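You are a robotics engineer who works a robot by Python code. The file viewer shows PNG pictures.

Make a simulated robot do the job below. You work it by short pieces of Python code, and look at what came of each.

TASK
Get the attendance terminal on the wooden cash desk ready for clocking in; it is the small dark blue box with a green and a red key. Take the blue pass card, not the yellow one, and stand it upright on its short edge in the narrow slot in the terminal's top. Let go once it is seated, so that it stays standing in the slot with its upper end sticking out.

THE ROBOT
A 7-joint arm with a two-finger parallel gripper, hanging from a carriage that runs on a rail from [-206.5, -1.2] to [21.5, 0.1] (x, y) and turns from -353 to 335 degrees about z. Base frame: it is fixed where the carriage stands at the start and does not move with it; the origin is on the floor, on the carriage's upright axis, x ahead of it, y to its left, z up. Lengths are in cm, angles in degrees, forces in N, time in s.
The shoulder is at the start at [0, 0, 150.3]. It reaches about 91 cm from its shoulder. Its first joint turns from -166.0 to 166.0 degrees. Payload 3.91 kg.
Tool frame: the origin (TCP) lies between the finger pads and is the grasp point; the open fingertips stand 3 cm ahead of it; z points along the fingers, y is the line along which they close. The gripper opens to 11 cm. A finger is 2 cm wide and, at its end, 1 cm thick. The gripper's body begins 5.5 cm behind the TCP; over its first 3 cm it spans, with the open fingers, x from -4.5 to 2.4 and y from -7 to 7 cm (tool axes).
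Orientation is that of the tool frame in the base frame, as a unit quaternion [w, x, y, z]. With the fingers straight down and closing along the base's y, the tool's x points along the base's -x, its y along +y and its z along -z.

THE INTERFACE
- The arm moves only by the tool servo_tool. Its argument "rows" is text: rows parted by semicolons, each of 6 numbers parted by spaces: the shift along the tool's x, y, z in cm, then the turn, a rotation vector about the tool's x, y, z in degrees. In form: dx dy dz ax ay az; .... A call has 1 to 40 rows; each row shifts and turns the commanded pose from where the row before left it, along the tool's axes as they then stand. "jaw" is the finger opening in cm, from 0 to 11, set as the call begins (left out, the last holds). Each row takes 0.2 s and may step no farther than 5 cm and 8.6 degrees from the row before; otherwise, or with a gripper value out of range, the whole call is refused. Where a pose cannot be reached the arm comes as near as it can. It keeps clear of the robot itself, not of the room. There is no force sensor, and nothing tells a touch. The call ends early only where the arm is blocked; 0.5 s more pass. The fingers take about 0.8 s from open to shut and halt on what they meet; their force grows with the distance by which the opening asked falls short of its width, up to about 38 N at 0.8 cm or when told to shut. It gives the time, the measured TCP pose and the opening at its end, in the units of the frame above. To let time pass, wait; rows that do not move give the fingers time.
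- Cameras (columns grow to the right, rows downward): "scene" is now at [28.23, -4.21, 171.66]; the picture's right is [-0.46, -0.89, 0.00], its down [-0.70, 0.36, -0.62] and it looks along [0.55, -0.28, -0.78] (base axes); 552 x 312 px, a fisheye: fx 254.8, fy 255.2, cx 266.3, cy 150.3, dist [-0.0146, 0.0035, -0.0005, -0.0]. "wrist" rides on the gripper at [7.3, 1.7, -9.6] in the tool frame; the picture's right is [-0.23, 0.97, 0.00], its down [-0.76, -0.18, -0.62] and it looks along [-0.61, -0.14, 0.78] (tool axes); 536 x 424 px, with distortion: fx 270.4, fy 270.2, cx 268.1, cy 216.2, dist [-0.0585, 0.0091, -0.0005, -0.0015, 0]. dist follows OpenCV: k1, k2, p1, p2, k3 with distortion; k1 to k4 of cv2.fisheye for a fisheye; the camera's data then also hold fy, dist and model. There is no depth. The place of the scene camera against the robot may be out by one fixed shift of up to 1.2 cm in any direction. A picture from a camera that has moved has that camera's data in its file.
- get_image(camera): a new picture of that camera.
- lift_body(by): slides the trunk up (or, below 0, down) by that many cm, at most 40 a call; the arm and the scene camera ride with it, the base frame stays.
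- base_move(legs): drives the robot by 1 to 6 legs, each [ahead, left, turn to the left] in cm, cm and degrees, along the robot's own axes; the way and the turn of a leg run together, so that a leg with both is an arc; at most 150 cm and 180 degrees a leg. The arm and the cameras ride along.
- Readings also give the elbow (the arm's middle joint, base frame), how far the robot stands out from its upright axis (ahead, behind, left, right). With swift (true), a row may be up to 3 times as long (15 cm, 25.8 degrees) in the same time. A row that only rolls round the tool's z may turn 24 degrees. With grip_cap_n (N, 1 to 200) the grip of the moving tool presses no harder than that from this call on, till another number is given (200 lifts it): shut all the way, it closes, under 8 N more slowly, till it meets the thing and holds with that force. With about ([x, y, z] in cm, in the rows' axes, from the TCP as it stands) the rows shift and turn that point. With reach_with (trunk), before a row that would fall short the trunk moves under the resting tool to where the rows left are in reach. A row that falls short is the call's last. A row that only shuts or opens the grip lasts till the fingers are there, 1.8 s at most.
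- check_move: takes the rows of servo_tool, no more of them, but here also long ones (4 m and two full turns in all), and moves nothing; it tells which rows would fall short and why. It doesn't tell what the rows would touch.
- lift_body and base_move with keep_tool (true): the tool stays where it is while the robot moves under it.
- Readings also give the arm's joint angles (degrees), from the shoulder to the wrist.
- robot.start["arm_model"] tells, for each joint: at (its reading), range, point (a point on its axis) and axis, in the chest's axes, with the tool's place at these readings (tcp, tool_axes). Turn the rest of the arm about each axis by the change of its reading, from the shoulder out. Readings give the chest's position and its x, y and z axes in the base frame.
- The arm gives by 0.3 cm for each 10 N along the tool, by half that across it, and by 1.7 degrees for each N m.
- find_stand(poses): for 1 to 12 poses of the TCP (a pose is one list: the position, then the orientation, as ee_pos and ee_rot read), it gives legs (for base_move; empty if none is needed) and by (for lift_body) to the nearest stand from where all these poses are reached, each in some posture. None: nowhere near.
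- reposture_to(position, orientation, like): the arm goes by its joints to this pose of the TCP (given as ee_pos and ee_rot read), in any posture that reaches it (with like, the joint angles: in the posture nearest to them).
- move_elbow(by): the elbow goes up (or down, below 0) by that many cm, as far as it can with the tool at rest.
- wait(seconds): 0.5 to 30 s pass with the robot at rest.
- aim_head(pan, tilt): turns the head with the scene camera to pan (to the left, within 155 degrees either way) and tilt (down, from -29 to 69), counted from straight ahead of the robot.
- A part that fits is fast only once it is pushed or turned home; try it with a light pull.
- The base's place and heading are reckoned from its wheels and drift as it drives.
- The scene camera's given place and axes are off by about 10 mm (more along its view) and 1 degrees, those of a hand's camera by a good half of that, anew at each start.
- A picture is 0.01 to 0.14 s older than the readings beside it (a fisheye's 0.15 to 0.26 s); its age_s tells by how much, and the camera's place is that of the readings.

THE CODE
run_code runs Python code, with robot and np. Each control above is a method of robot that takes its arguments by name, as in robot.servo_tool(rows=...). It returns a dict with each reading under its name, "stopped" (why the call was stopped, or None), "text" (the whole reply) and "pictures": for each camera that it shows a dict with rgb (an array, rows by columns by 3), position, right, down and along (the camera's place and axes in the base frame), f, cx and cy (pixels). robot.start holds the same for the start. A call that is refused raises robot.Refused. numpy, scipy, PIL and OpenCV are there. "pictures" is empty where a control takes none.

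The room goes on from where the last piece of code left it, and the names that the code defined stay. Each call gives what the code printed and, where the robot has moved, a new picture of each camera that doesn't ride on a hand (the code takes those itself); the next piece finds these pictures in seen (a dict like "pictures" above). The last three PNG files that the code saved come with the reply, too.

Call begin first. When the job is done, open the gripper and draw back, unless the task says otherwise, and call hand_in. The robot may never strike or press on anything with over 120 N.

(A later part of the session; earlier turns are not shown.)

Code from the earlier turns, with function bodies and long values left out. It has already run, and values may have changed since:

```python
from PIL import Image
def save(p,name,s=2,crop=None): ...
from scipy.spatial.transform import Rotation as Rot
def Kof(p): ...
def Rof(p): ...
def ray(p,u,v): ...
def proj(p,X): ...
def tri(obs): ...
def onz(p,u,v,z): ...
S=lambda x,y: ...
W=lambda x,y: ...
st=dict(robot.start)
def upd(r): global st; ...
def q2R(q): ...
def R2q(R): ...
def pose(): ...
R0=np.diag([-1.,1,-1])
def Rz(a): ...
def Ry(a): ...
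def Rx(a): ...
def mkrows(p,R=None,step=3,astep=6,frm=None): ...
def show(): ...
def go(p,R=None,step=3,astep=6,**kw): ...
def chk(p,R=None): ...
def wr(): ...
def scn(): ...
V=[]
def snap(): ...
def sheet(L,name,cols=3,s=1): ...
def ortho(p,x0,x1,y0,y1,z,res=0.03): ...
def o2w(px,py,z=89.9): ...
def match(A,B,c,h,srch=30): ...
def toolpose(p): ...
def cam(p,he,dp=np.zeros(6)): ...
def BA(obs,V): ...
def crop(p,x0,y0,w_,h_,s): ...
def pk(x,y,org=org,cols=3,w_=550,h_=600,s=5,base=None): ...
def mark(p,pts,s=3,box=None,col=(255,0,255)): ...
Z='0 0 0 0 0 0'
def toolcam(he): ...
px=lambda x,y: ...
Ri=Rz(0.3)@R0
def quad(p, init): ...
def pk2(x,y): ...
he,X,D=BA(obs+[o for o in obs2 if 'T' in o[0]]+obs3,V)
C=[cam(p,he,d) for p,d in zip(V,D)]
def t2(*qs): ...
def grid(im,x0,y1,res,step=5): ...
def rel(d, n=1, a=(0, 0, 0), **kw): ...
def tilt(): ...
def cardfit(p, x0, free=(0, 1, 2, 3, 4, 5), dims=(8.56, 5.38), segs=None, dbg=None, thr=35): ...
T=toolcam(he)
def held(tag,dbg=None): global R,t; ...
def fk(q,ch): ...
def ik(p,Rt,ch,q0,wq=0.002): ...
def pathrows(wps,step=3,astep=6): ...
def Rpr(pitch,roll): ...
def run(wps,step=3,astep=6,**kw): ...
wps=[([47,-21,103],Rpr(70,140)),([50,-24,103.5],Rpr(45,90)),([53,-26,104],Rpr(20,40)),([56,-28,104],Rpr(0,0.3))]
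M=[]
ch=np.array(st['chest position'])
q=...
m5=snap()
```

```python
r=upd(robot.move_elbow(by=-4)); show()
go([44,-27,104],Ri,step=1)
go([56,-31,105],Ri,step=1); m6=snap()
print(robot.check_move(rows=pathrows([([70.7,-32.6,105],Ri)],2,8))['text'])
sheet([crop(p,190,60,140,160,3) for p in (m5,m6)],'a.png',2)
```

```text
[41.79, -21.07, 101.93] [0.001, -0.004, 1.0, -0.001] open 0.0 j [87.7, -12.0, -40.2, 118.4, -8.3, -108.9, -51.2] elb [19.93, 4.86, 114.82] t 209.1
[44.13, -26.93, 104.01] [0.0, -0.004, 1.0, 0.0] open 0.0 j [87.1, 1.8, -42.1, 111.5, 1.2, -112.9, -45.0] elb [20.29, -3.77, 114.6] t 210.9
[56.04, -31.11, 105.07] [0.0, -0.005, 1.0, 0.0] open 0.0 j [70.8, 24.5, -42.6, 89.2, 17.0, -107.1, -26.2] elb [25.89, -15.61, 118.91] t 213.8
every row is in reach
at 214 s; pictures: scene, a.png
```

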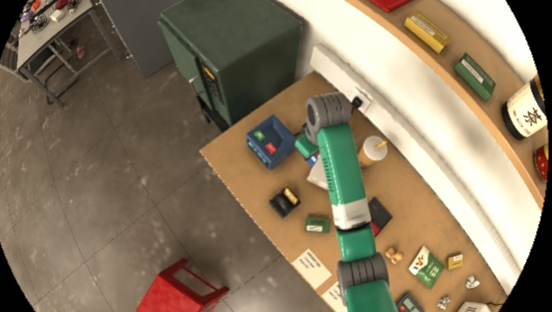

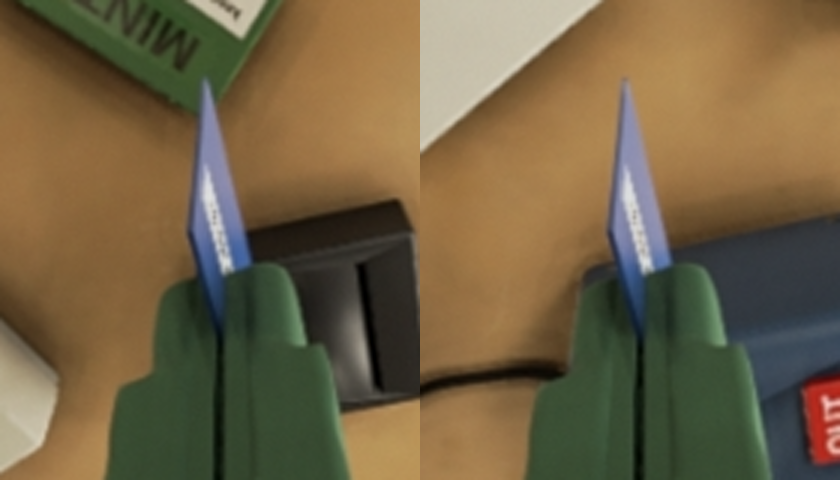

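```python
go([70.7,-32.6,105],Ri,step=1)
upd(robot.lift_body(by=-8,keep_tool=True)); show()
print(robot.check_move(rows=pathrows([([70.7,-32.6,92],Ri)],2,8))['text'])
go([70.7,-32.6,101.2],Ri,step=0.6); upd(robot.wait(seconds=0.5)); show(); i0=snap()
save(i0,'a.png',7,(190,50,330,190))
```

```text
[70.94, -32.71, 105.13] [0.0, -0.001, 1.0, -0.002] open 0.0 j [46.7, 48.2, -36.2, 48.5, 25.9, -90.4, -20.4] elb [38.86, -19.03, 128.64] t 217.2
[70.94, -32.68, 105.14] [0.0, -0.001, 1.0, -0.002] open 0.0 j [49.9, 50.2, -37.6, 59.8, 28.3, -101.6, -17.2] elb [38.15, -20.57, 121.81] t 219.0
every row is in reach
[70.64, -32.6, 101.16] [0.002, -0.001, 1.0, 0.003] open 0.0 j [49.1, 48.7, -37.5, 55.2, 27.8, -96.5, -18.8] elb [38.26, -19.87, 121.13] t 221.2
[70.62, -32.57, 101.13] [0.002, -0.001, 1.0, 0.003] open 0.0 j [49.1, 48.7, -37.4, 55.2, 27.7, -96.5, -18.8] elb [38.26, -19.87, 121.13] t 221.7
at 222 s; pictures: scene, a.png
```

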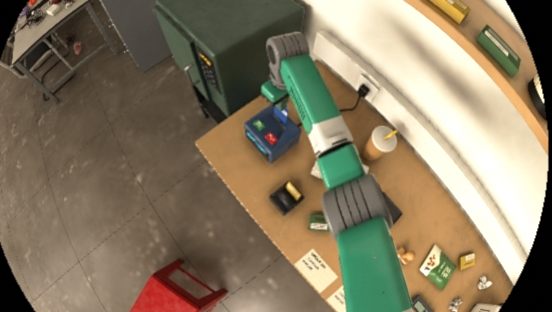

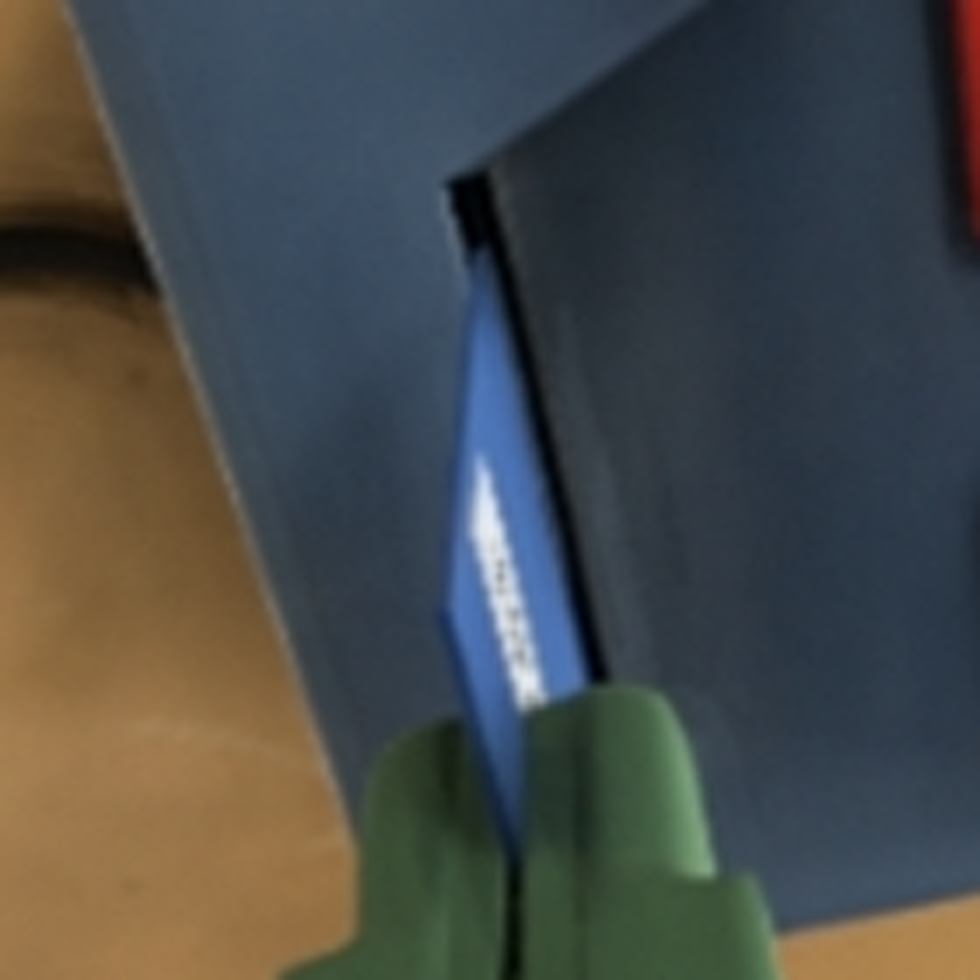

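```python
px=lambda x,y:(190+(x+.5)/7-.5,50+(y+.5)/7-.5)
ct=onz(T,*px(444,612),0.78); cb=onz(T,*px(483,243),9.34); ce=onz(T,*px(588,680),9.34)
print('card top near',ct,'bottom near',cb,'bottom edge',ce)
c=cam(i0,he)
for q in [(447,183),(491,168),(610,678)]: print('slot',onz(c,*px(*q),89.75))
for v in (cb,ce): print('card',c['P']+c['R']@v)
# terminal pose check by the key lettering
O2=ortho(c,63,77,-36,-22,90.39,0.035); O1=ortho(C[1],63,77,-36,-22,90.39,0.035)
for k in ('O','N'):
    cx=(int((X[k][0]-63)/.035),int((-22-X[k][1])/.035)); q,mx=match(O1,O2,cx,(22,22)); print(k,(np.array(q)-cx)*[.035,-.035],mx)
sheet([O1,O2],'a.png',2,2)
```

```text
card top near [2.69 0.08 0.78] bottom near [2.7  0.09 9.34] bottom edge [-1.77  0.09  9.34]
slot [ 67.68 -32.77  89.75]
slot [ 67.65 -32.31  89.75]
slot [ 73.32 -32.3   89.75]
card [ 67.87 -32.41  91.81]
card [ 72.34 -32.4   91.82]
O [-0.04  0.07] 0.9944245219230652
N [-0.05  0.07] 0.9889204502105713
at 222 s; pictures: a.png
```

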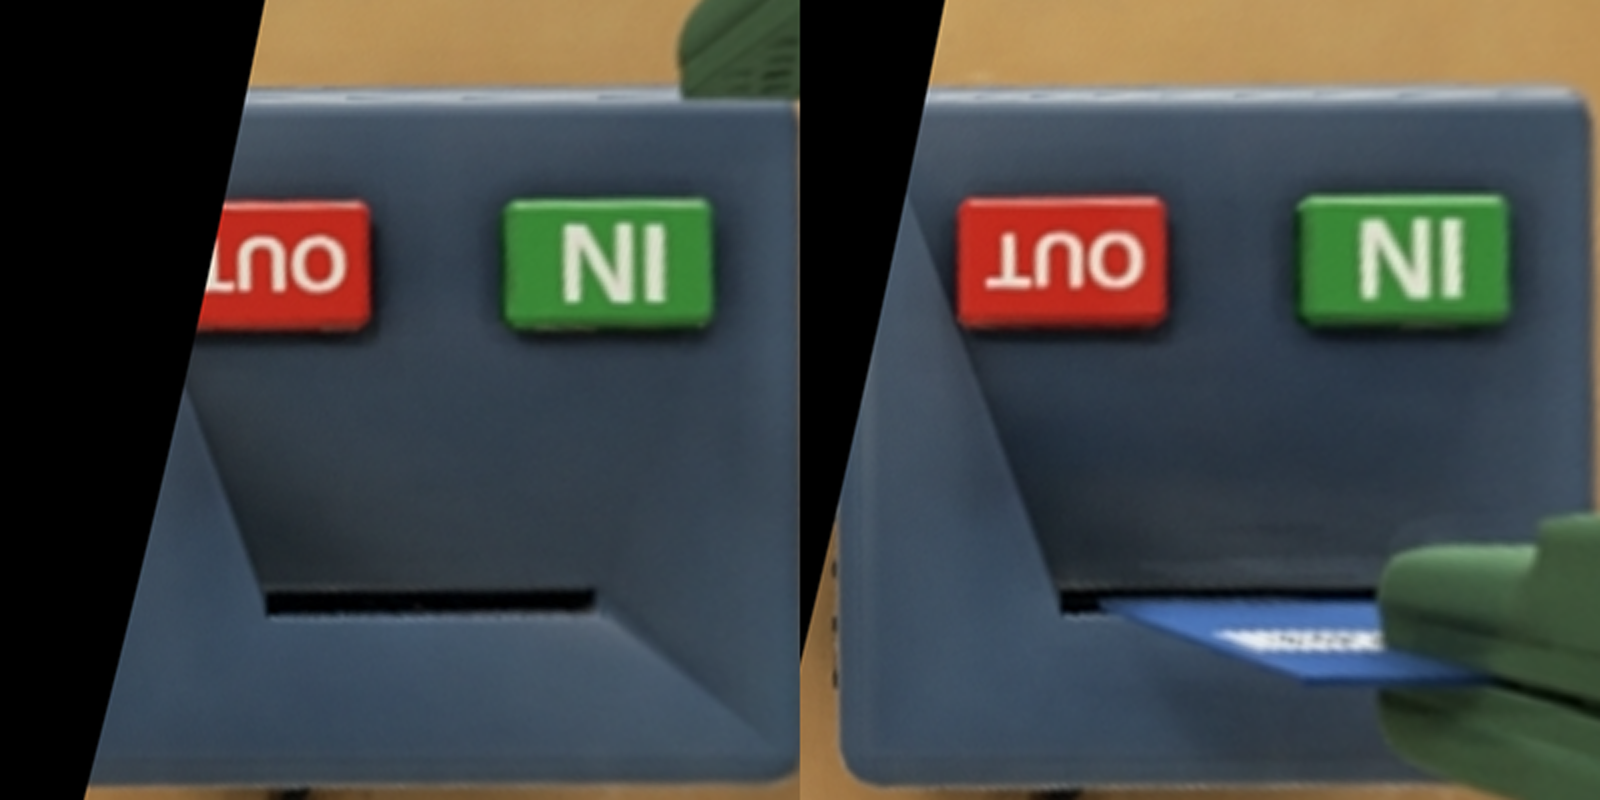

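```python
def offs(p):
    c=cam(p,he); O2=ortho(c,63,77,-36,-22,90.39,0.035); ds=[]
    for k in ('O','N'):
        cx=(int((X[k][0]-63)/.035),int((-22-X[k][1])/.035)); q,mx=match(O1,O2,cx,(22,22)); ds.append((np.array(q)-cx)*[.035,-.035])
    d=np.mean(ds,0); slot=np.array([70.71,-32.61])+d
    b=c['P']+c['R']@[0.0,0.05,9.34]; ang=np.degrees(Rot.from_matrix(c['R']@Ri.T).as_rotvec())
    print('slot-card',slot-b[:2],'card bottom z',round(b[2],2),'ang',ang,'keyshift',d); return slot-b[:2],ang,b[2]
d,a,zb=offs(i0)
rel([d[0],d[1]*.5,-1.4],n=6,a=-a*0.7); upd(robot.wait(seconds=0.5)); i1=snap(); d,a,zb=offs(i1)
save(i1,'a.png',7,(190,50,330,190))
```

```text
slot-card [ 0.09 -0.09] card bottom z 91.82 ang [ 0.37 -0.15 -0.23] keyshift [-0.05  0.07]
slot-card [0.12 0.05] card bottom z 90.46 ang [0.07 0.12 0.3 ] keyshift [-0.05  0.07]
at 224 s; pictures: scene, a.png
```

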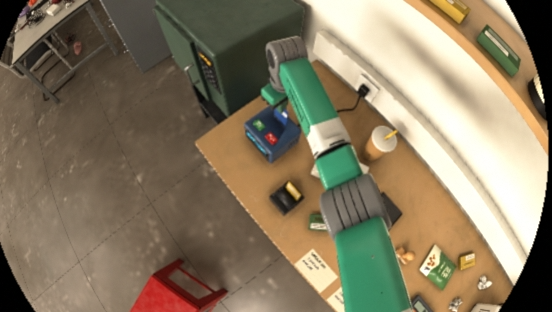

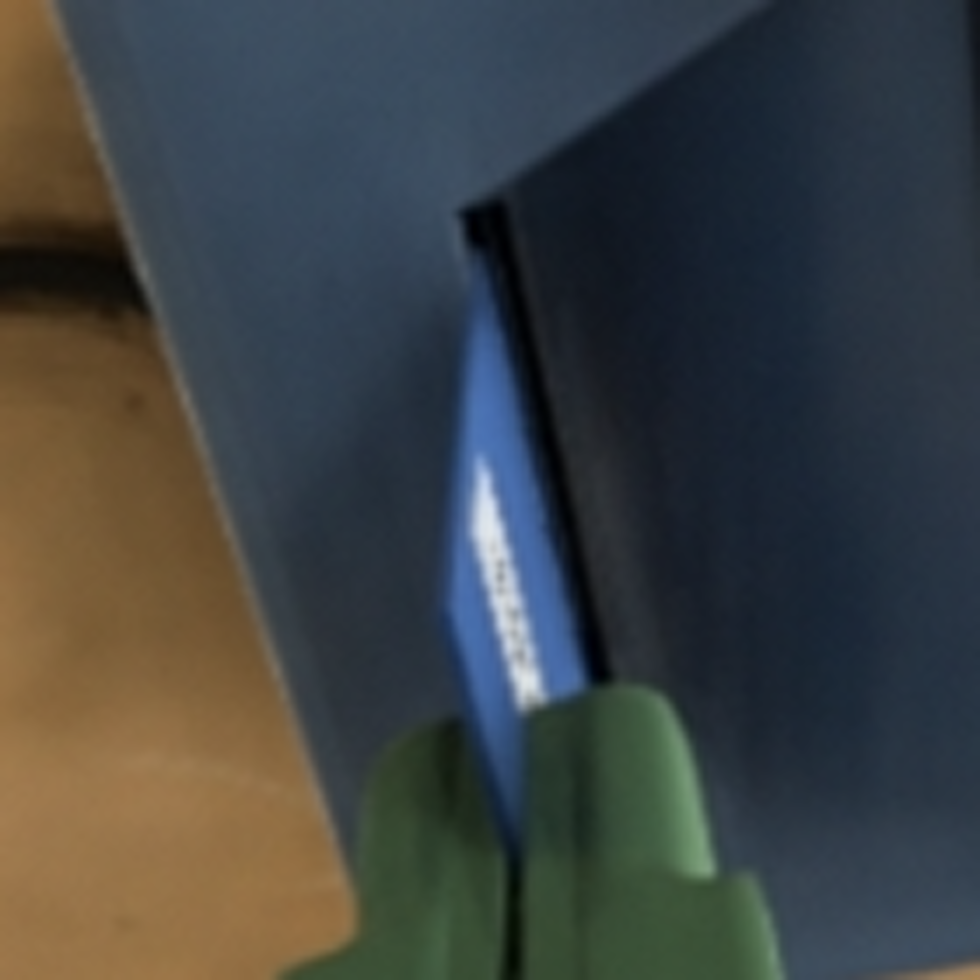

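```python
def slip(p,ref=i0):
    A=crop(ref,230,100,60,80,5);B=crop(p,230,100,60,80,5)
    q,mx=match(A,B,(150,150),(18,55),25) if True else None
    return (np.array(q)-(150,150))/5 if q is not None else None, round(mx,2)
I=[]
rel([d[0],d[1],-0.4],n=3,a=[0,0,-0.15]); upd(robot.wait(seconds=0.5)); p=snap(); I.append(p); d,a,zb=offs(p); print(slip(p))
if np.abs(d).max()>0.1:
    rel([d[0]*.8,d[1]*.8,0],n=2); upd(robot.wait(seconds=0.5)); p=snap(); d,a,zb=offs(p)
if abs(d[1])<0.11 and abs(d[0])<0.2:
  for k in range(2):
    rel([0,0,-0.5],n=4); upd(robot.wait(seconds=0.5)); p=snap(); I.append(p); z0=zb; d,a,zb=offs(p); print(slip(p))
    if z0-zb<0.3: break
sheet([crop(p,225,65,80,125,7) for p in I],'a.png',3)
```

```text
slot-card [-0.04  0.  ] card bottom z 90.11 ang [0.08 0.17 0.32] keyshift [0.03 0.04]
(array([-0.01,  0.01]), 1.0)
slot-card [-0.04  0.01] card bottom z 89.65 ang [0.07 0.11 0.31] keyshift [-0.02  0.1 ]
(array([-0.01,  0.02]), 1.0)
slot-card [-0.08 -0.02] card bottom z 89.19 ang [0.07 0.18 0.33] keyshift [-0.03  0.05]
(array([-0.02,  0.03]), 1.0)
at 228 s; pictures: scene, a.png
```

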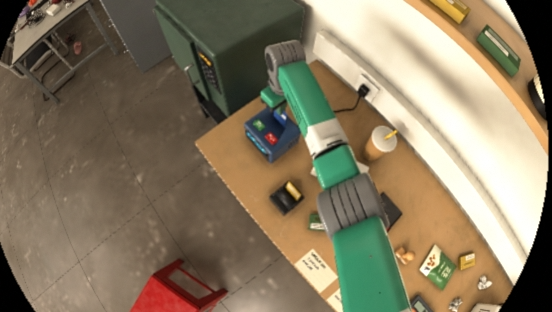

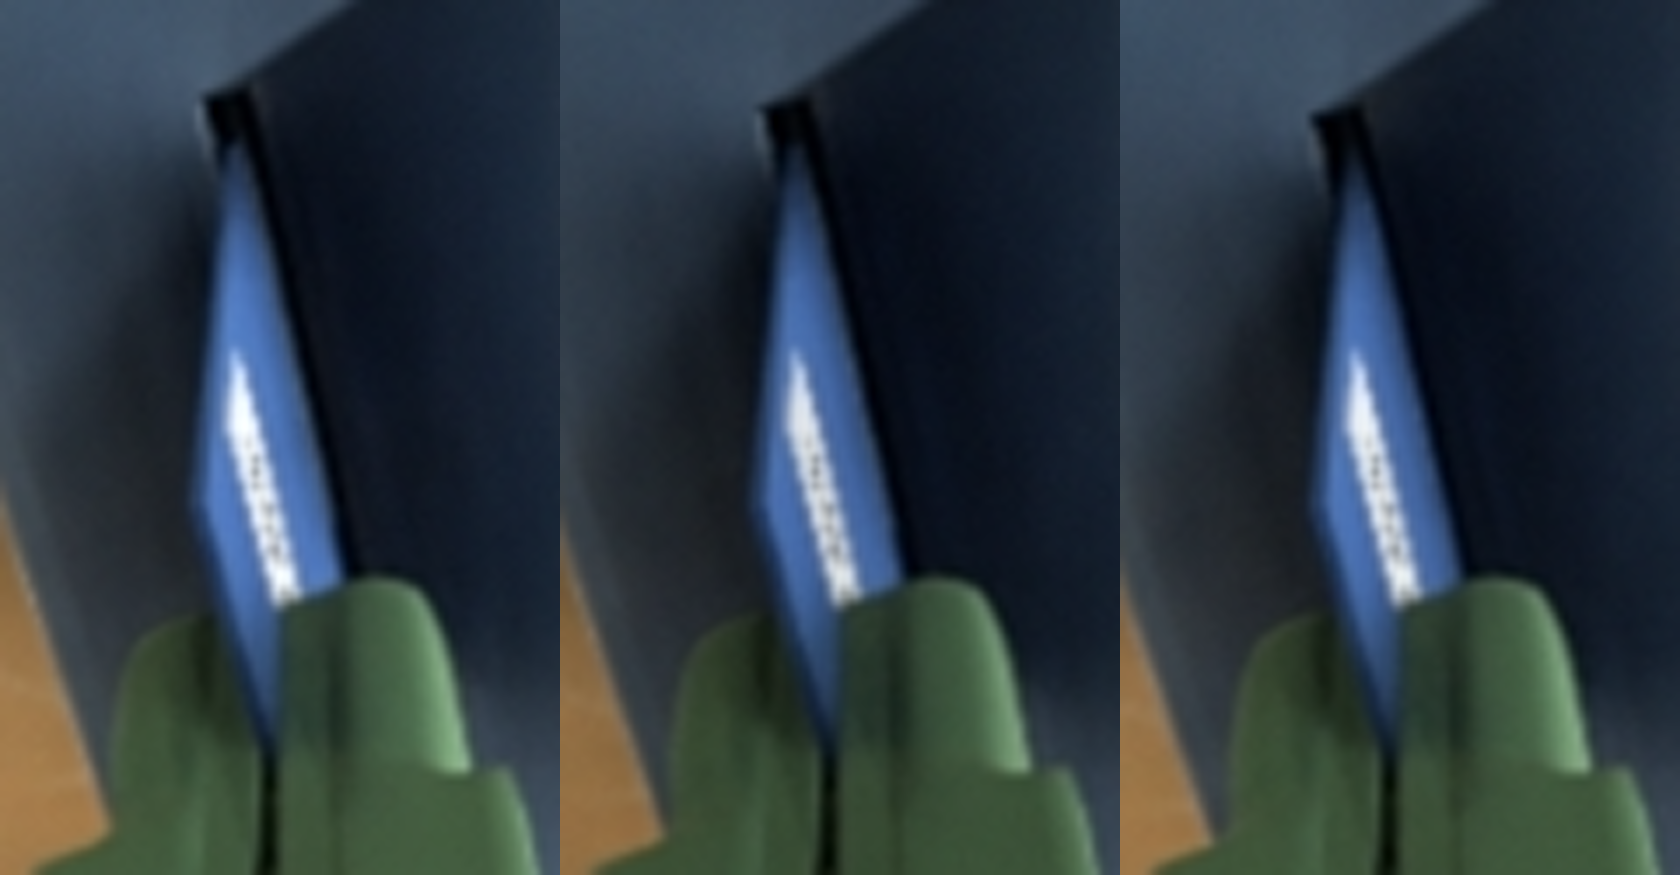

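```python
I=[]; hist=[zb]
for k in range(18):
    if st['ee_pos'][2]<93.6: print('finger limit'); break
    rel([np.clip(d[0]*.3,-.04,.04),np.clip(d[1]*.3,-.03,.03),-0.3],n=2); upd(robot.wait(seconds=0.5)); p=snap(); I.append(p); d,a,zb=offs(p); s_,mx=slip(p); hist.append(zb); print('   ',st['ee_pos'],s_,mx)
    if s_ is None or np.abs(s_).max()>0.6: print('slip'); break
    if len(hist)>2 and hist[-3]-hist[-1]<0.33: print('stall'); break
sheet([crop(p,225,65,80,125,7) for p in (I[0],I[len(I)//2],I[-1])],'a.png',3)
```

```text
slot-card [-0.11 -0.03] card bottom z 88.86 ang [0.07 0.16 0.3 ] keyshift [-0.09  0.06]
    [70.77, -32.62, 98.2] [-0.02  0.04] 1.0
slot-card [0.02 0.06] card bottom z 88.54 ang [0.14 0.14 0.3 ] keyshift [0.03 0.08]
    [70.79, -32.7, 97.91] [-0.04  0.08] 1.0
slot-card [-0.04 -0.  ] card bottom z 88.28 ang [0.04 0.12 0.3 ] keyshift [-0.14  0.06]
    [70.65, -32.61, 97.7] [-0.03  0.09] 0.99
slot-card [ 0.06 -0.06] card bottom z 87.81 ang [0.04 0.17 0.3 ] keyshift [-0.11 -0.  ]
    [70.64, -32.58, 97.07] [-0.03  0.14] 0.99
slot-card [ 0.06 -0.  ] card bottom z 87.6 ang [0.06 0.11 0.32] keyshift [0.1  0.08]
    [70.83, -32.62, 96.96] [-0.03  0.17] 0.98
slot-card [-0.06  0.03] card bottom z 87.24 ang [0.1  0.18 0.3 ] keyshift [-0.12  0.1 ]
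    [70.67, -32.66, 96.62] [-0.04  0.21] 0.98
slot-card [0.03 0.06] card bottom z 87.06 ang [0.08 0.2  0.28] keyshift [0.06 0.04]
    [70.8, -32.67, 96.4] [-0.08  0.29] 0.96
slot-card [-0.05 -0.02] card bottom z 86.78 ang [0.1  0.2  0.31] keyshift [-0.04  0.09]
    [70.81, -32.6, 96.11] [-0.13  0.  ] 0.95
slot-card [-0.02  0.04] card bottom z 86.37 ang [0.1  0.17 0.33] keyshift [-0.02  0.04]
    [70.82, -32.65, 95.74] [-0.15  0.05] 0.93
slot-card [ 0.05 -0.05] card bottom z 86.09 ang [0.04 0.11 0.33] keyshift [-0.14  0.16]
    [70.56, -32.54, 95.41] [-0.13  0.1 ] 0.92
slot-card [0.02 0.02] card bottom z 85.76 ang [0.09 0.16 0.27] keyshift [0.01 0.04]
    [70.79, -32.64, 95.14] [-0.16  0.15] 0.9
slot-card [0.02 0.03] card bottom z 85.58 ang [0.08 0.11 0.31] keyshift [0.07 0.08]
    [70.83, -32.67, 94.96] [-0.17  0.2 ] 0.9
slot-card [0.03 0.05] card bottom z 85.52 ang [0.14 0.37 0.24] keyshift [0.09 0.03]
    [70.86, -32.71, 94.89] [-0.16  0.16] 0.89
stall
at 244 s; pictures: scene, a.png
```

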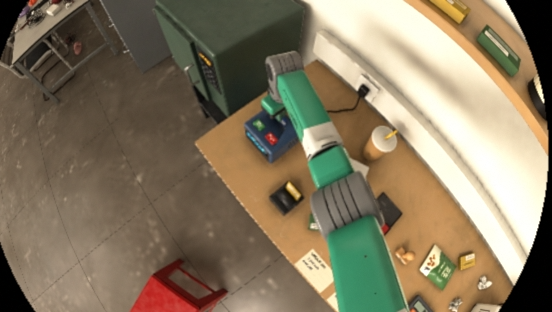

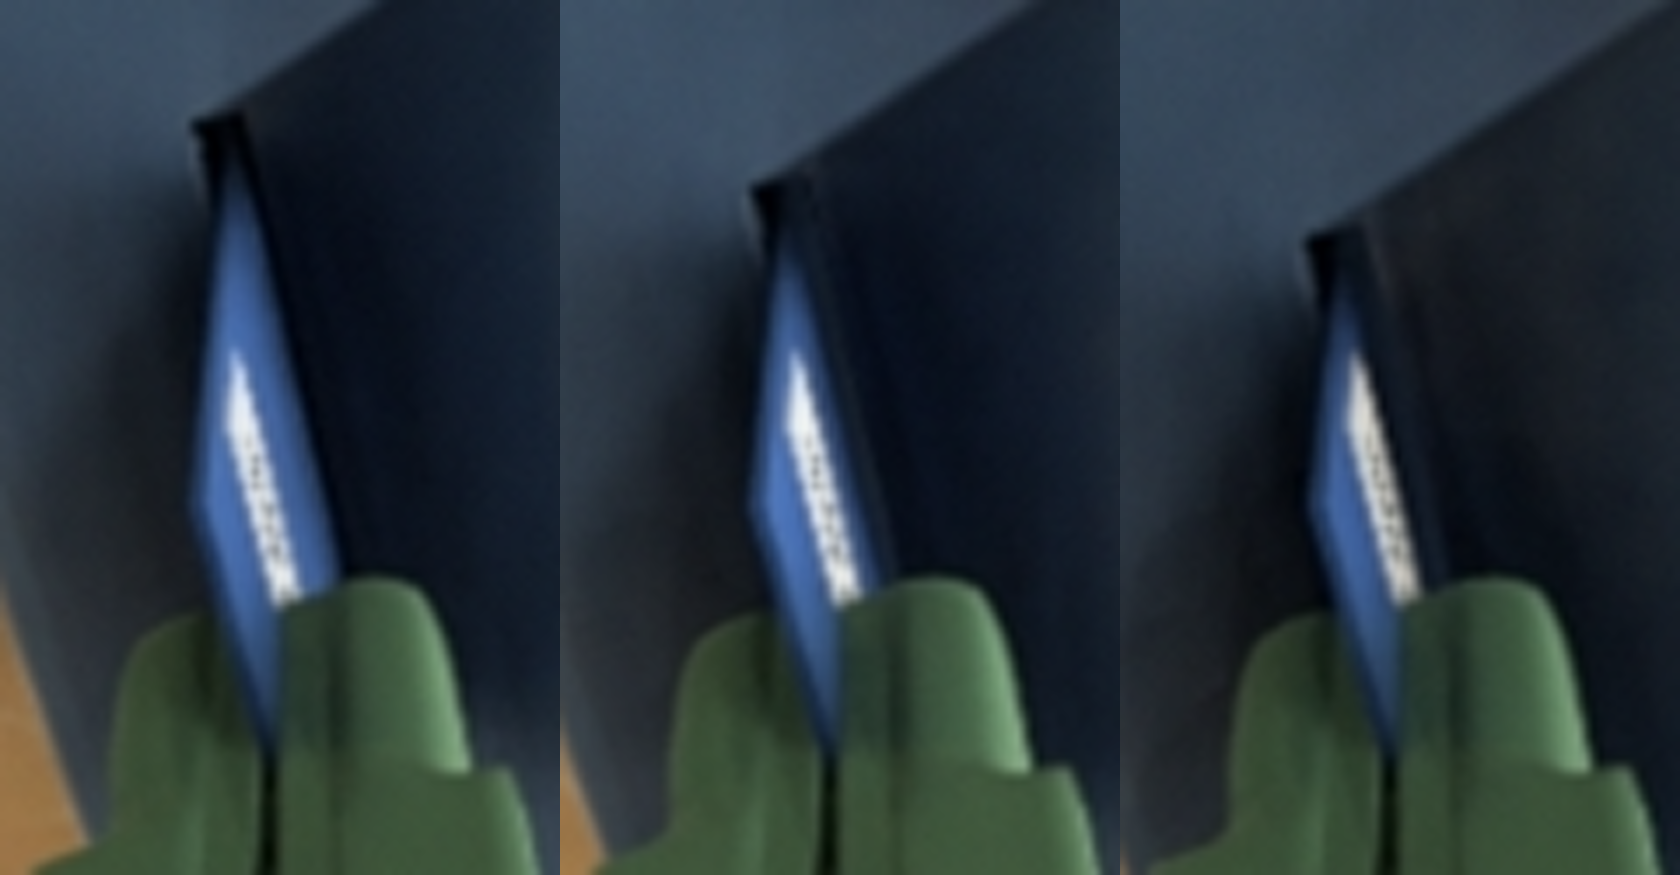

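```python
pa=V[-1]
rel([0,0,-0.2],n=2); upd(robot.wait(seconds=0.5)); pb=snap(); offs(pb); show()
A=crop(pa,235,80,50,40,8);B=crop(pb,235,80,50,40,8); print('slot corner shift px',(np.array(match(A,B,(140,150),(50,40),25)[0])-(140,150))/8, slip(pb,pa))
rel([0,0,0.35],n=2); upd(robot.wait(seconds=0.5)); pc=snap(); offs(pc); show()
sheet([crop(p,225,65,80,125,7) for p in (pa,pb,pc)],'a.png',3)
```

```text
slot-card [0.   0.06] card bottom z 85.49 ang [0.14 0.38 0.25] keyshift [-0.    0.04]
[70.7, -32.69, 94.84] [-0.003, -0.005, 1.0, 0.001] open 0.0 j [45.3, 49.1, -37.0, 42.3, 27.1, -86.0, -21.8] elb [39.52, -18.76, 121.23] t 244.9
slot corner shift px [ 0.15 -0.42] (array([0.01, 0.  ]), 1.0)
slot-card [-0.01  0.06] card bottom z 85.5 ang [0.15 0.37 0.25] keyshift [-0.01  0.04]
[70.71, -32.7, 94.85] [-0.003, -0.005, 1.0, 0.001] open 0.0 j [45.3, 49.2, -37.0, 42.2, 27.1, -85.9, -21.8] elb [39.77, -19.07, 121.28] t 246.0
at 246 s; pictures: scene, a.png
```

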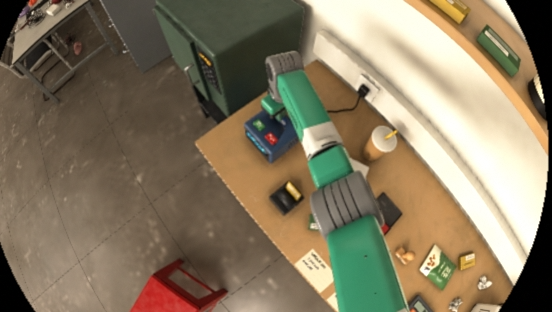

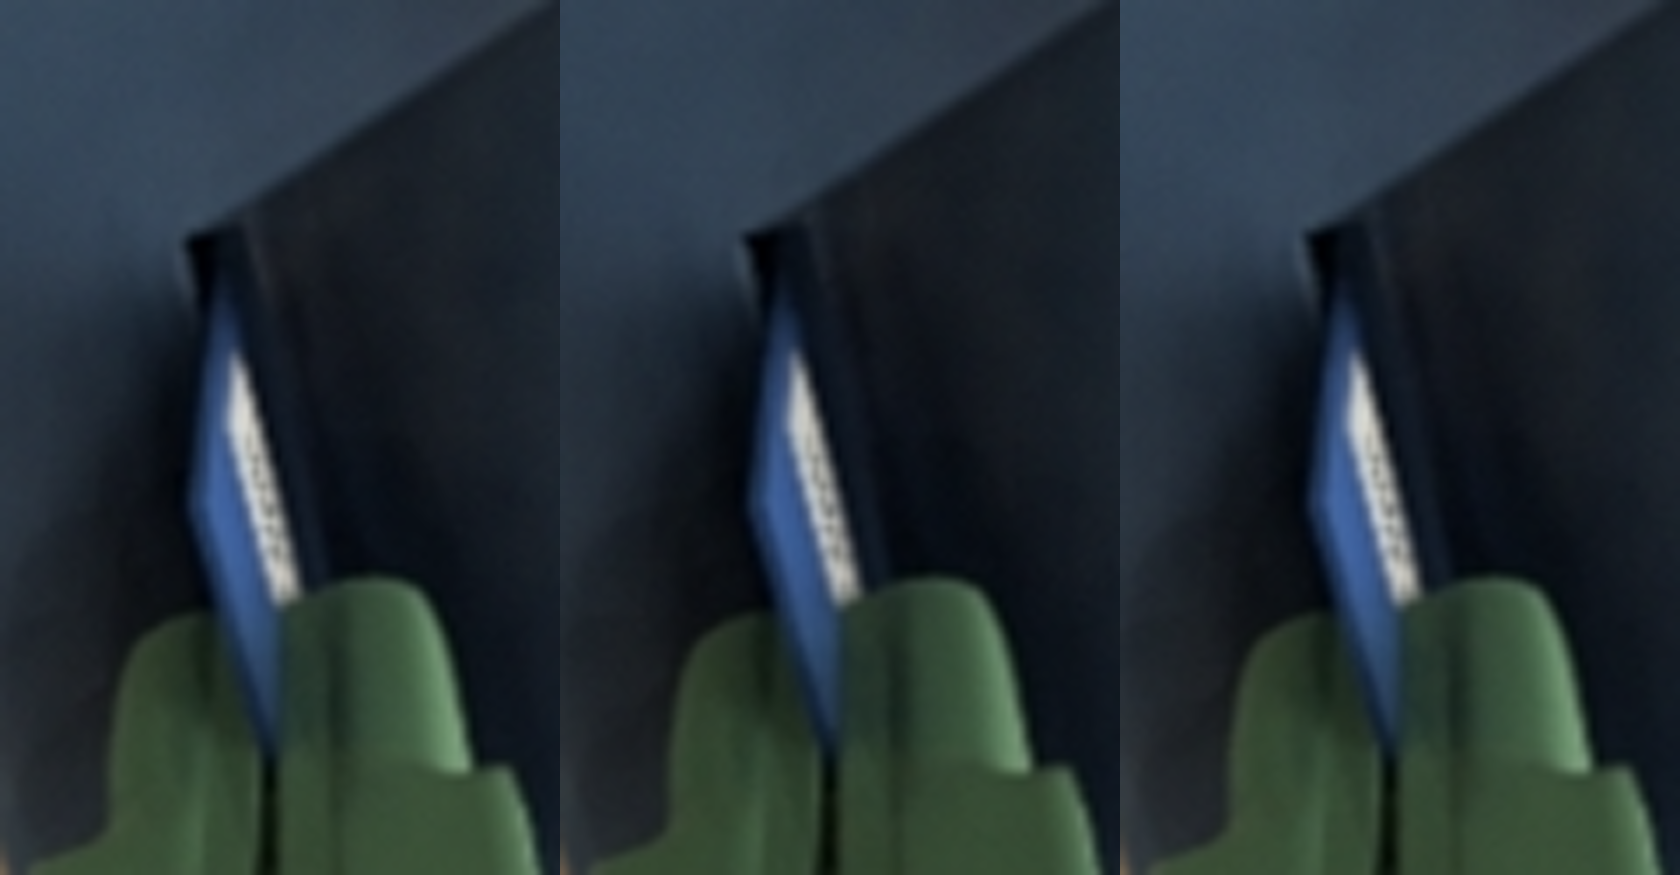

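```python
upd(robot.servo_tool(rows=Z,jaw=1.2)); upd(robot.servo_tool(rows=Z,jaw=3.0)); upd(robot.wait(seconds=0.5)); show(); e0=snap()
rel([0,0,8],n=10); show(); e1=snap()
Rv=Rz(-70)@R0
print(robot.check_move(rows=pathrows([([68,-22,104],Rv)]))['text'])
go([68,-22,104],Rv,jaw=11); upd(robot.wait(seconds=2)); e2=snap()
sheet([crop(p,190,50,140,160,4) for p in (e0,e1)],'a.png',2); save(e2,'b.png',2)
```

```text
[70.61, -32.7, 94.73] [0.001, -0.005, 1.0, -0.001] open 2.99 j [45.7, 48.5, -37.2, 43.3, 26.8, -85.7, -21.5] elb [39.34, -18.68, 120.97] t 248.0
[70.82, -32.75, 102.79] [0.001, -0.005, 1.0, -0.001] open 2.99 j [48.6, 48.9, -36.0, 57.1, 26.4, -98.8, -19.1] elb [38.49, -19.92, 121.15] t 250.5
every row is in reach
[67.99, -21.82, 103.91] [0.001, 0.575, 0.818, -0.001] open 11.01 j [40.1, 33.3, -24.4, 82.6, 14.0, -112.8, 56.5] elb [35.88, -13.1, 114.26] t 253.4
at 255 s; pictures: scene, a.png, b.png
```

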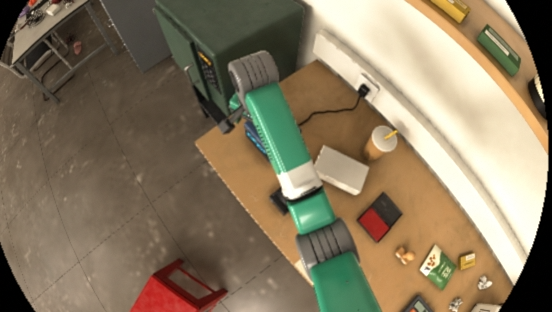

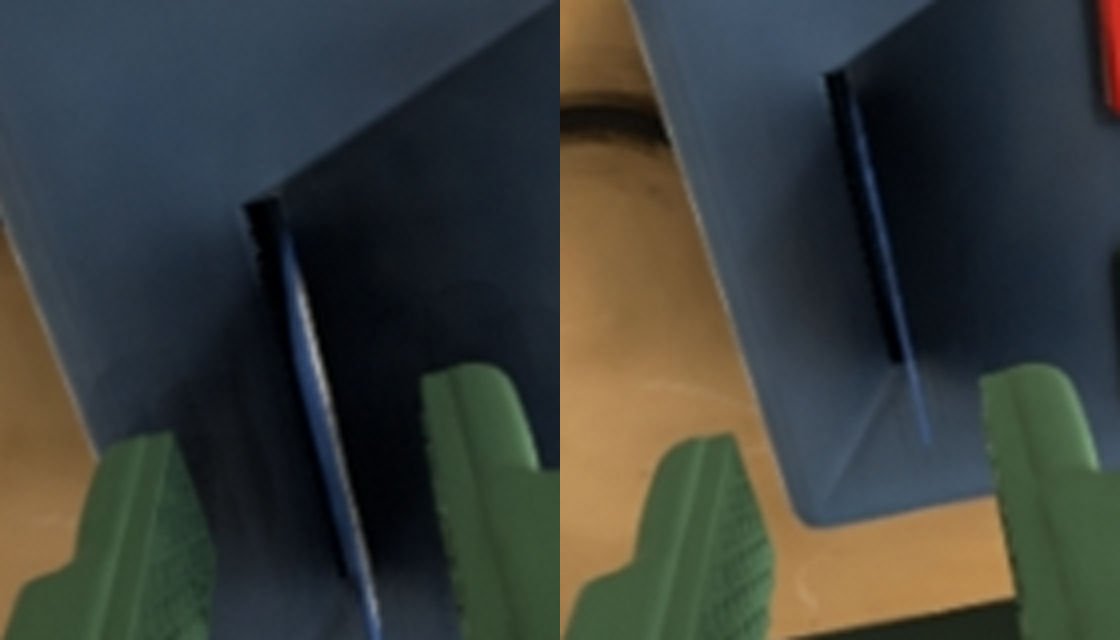

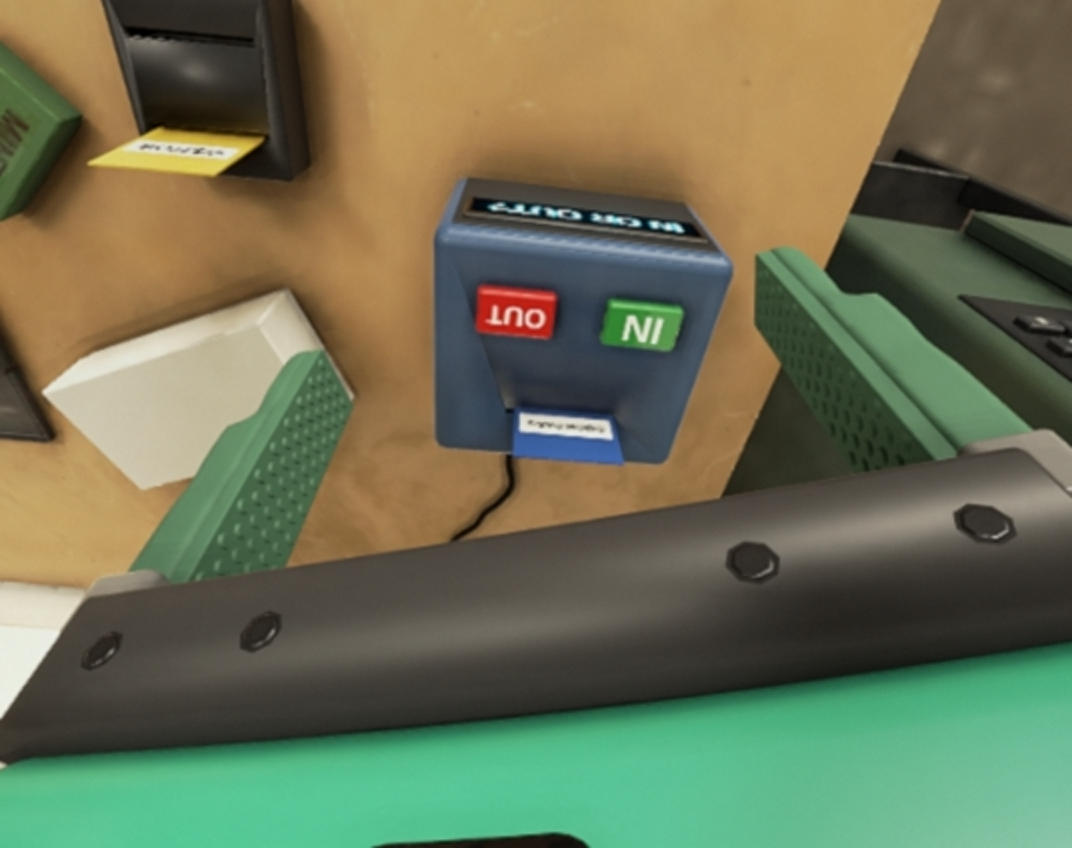

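```python
upd(robot.lift_body(by=8))
print(robot.check_move(rows=pathrows([([66,2,108],Rz(-80)@R0)]))['text'])
go([66,2,108],Rz(-80)@R0); upd(robot.wait(seconds=3)); e3=snap()
Image.fromarray(np.rot90(crop(e3,100,100,330,200,4),2)).save('a.png')
save(scn(),'b.png',5,(190,60,440,280))
```

```text
every row is in reach
[65.74, 1.94, 108.04] [0.001, 0.645, 0.764, -0.003] open 11.01 j [21.6, 21.4, -30.3, 95.2, 11.3, -113.7, 92.0] elb [33.4, -3.78, 118.17] t 259.2
at 262 s; pictures: scene, a.png, b.png
```

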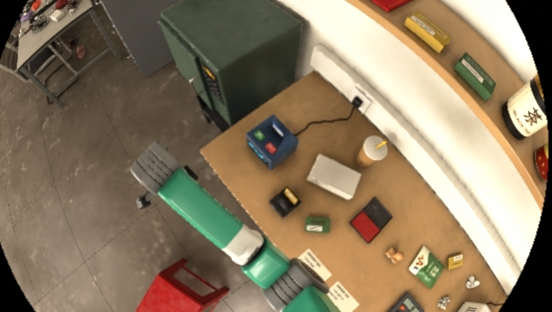

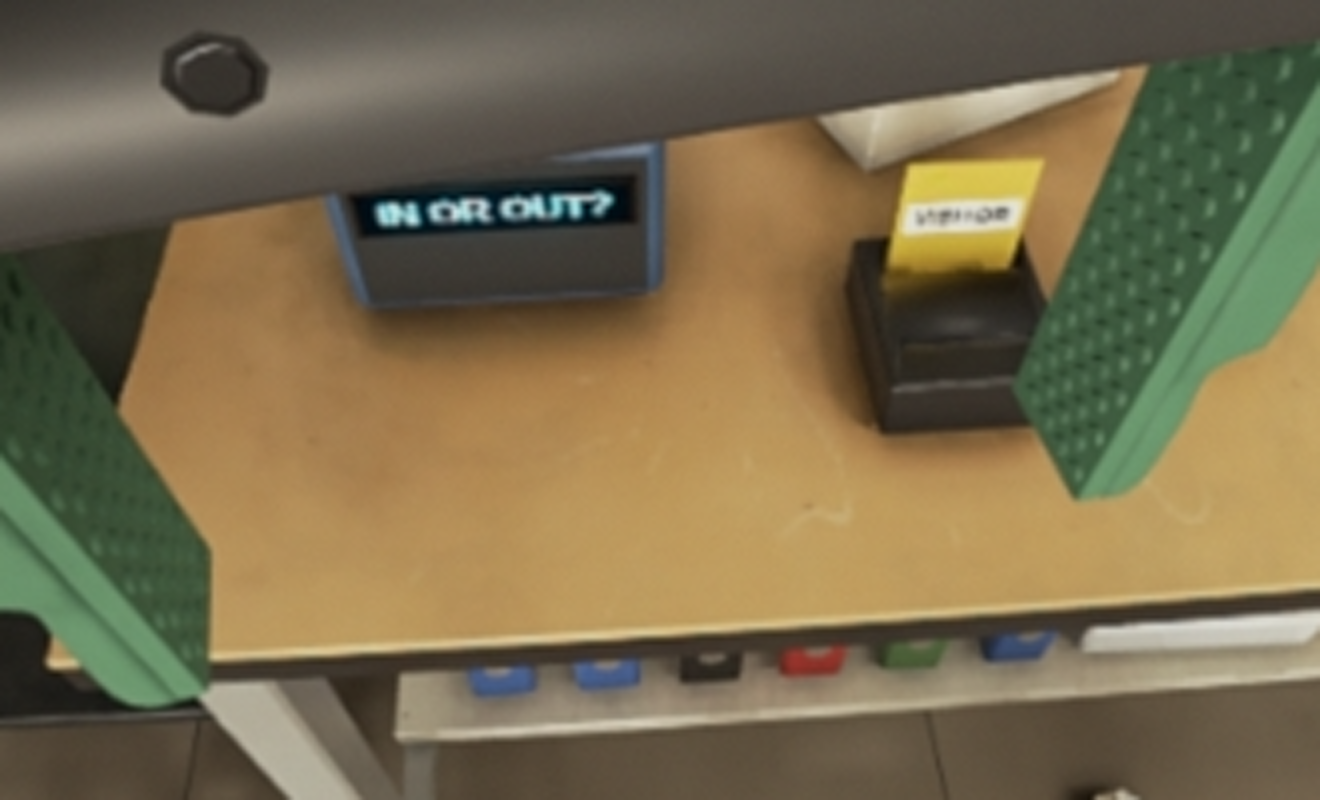

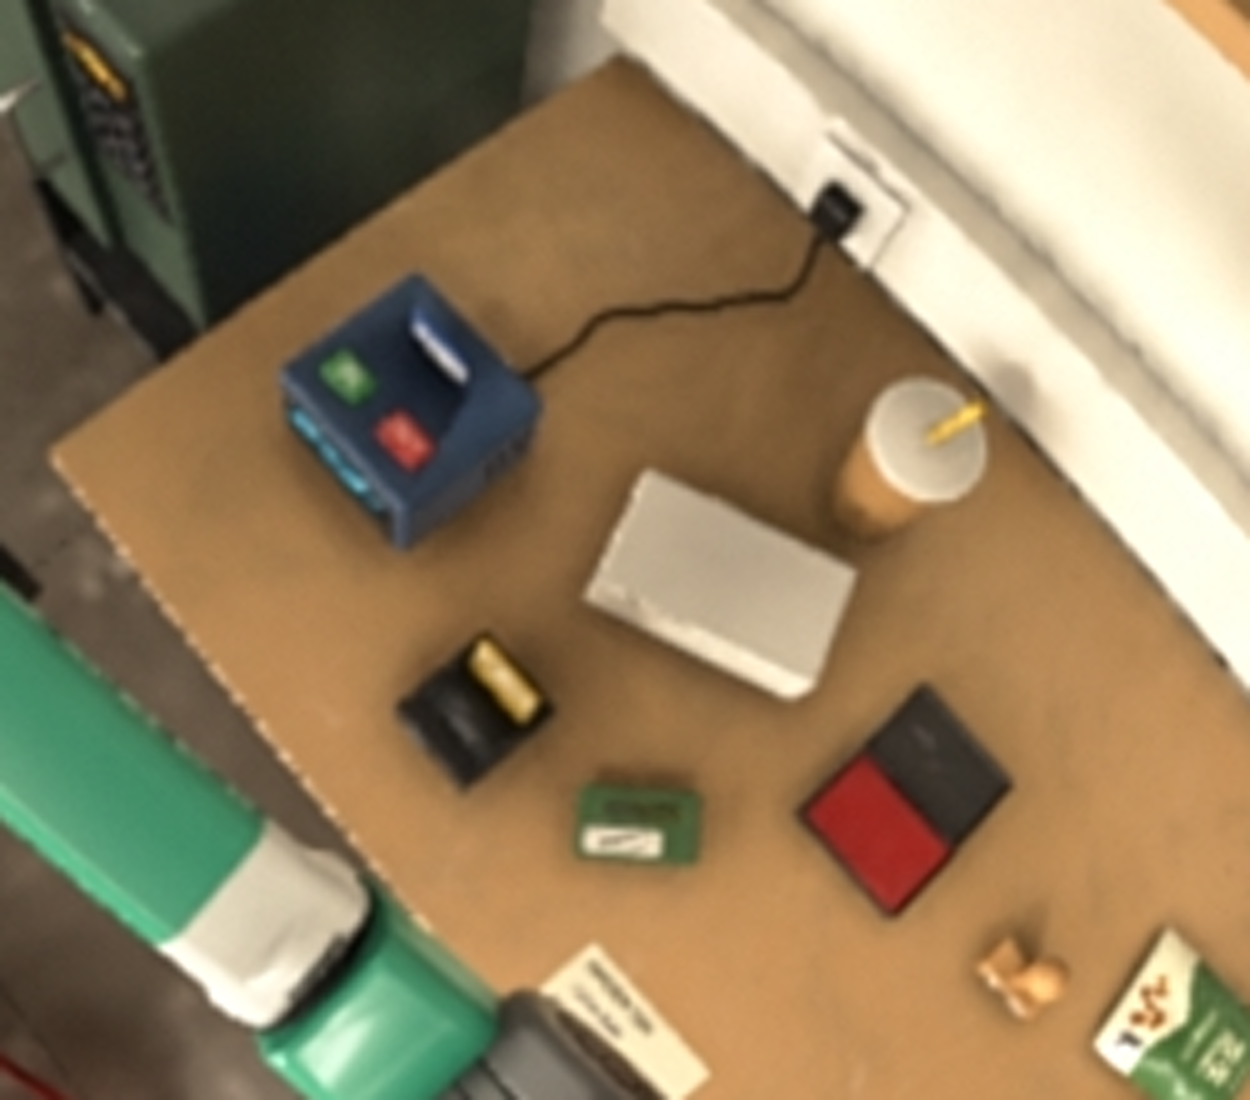

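Request:
hand_in()

```text
Handed in.
```

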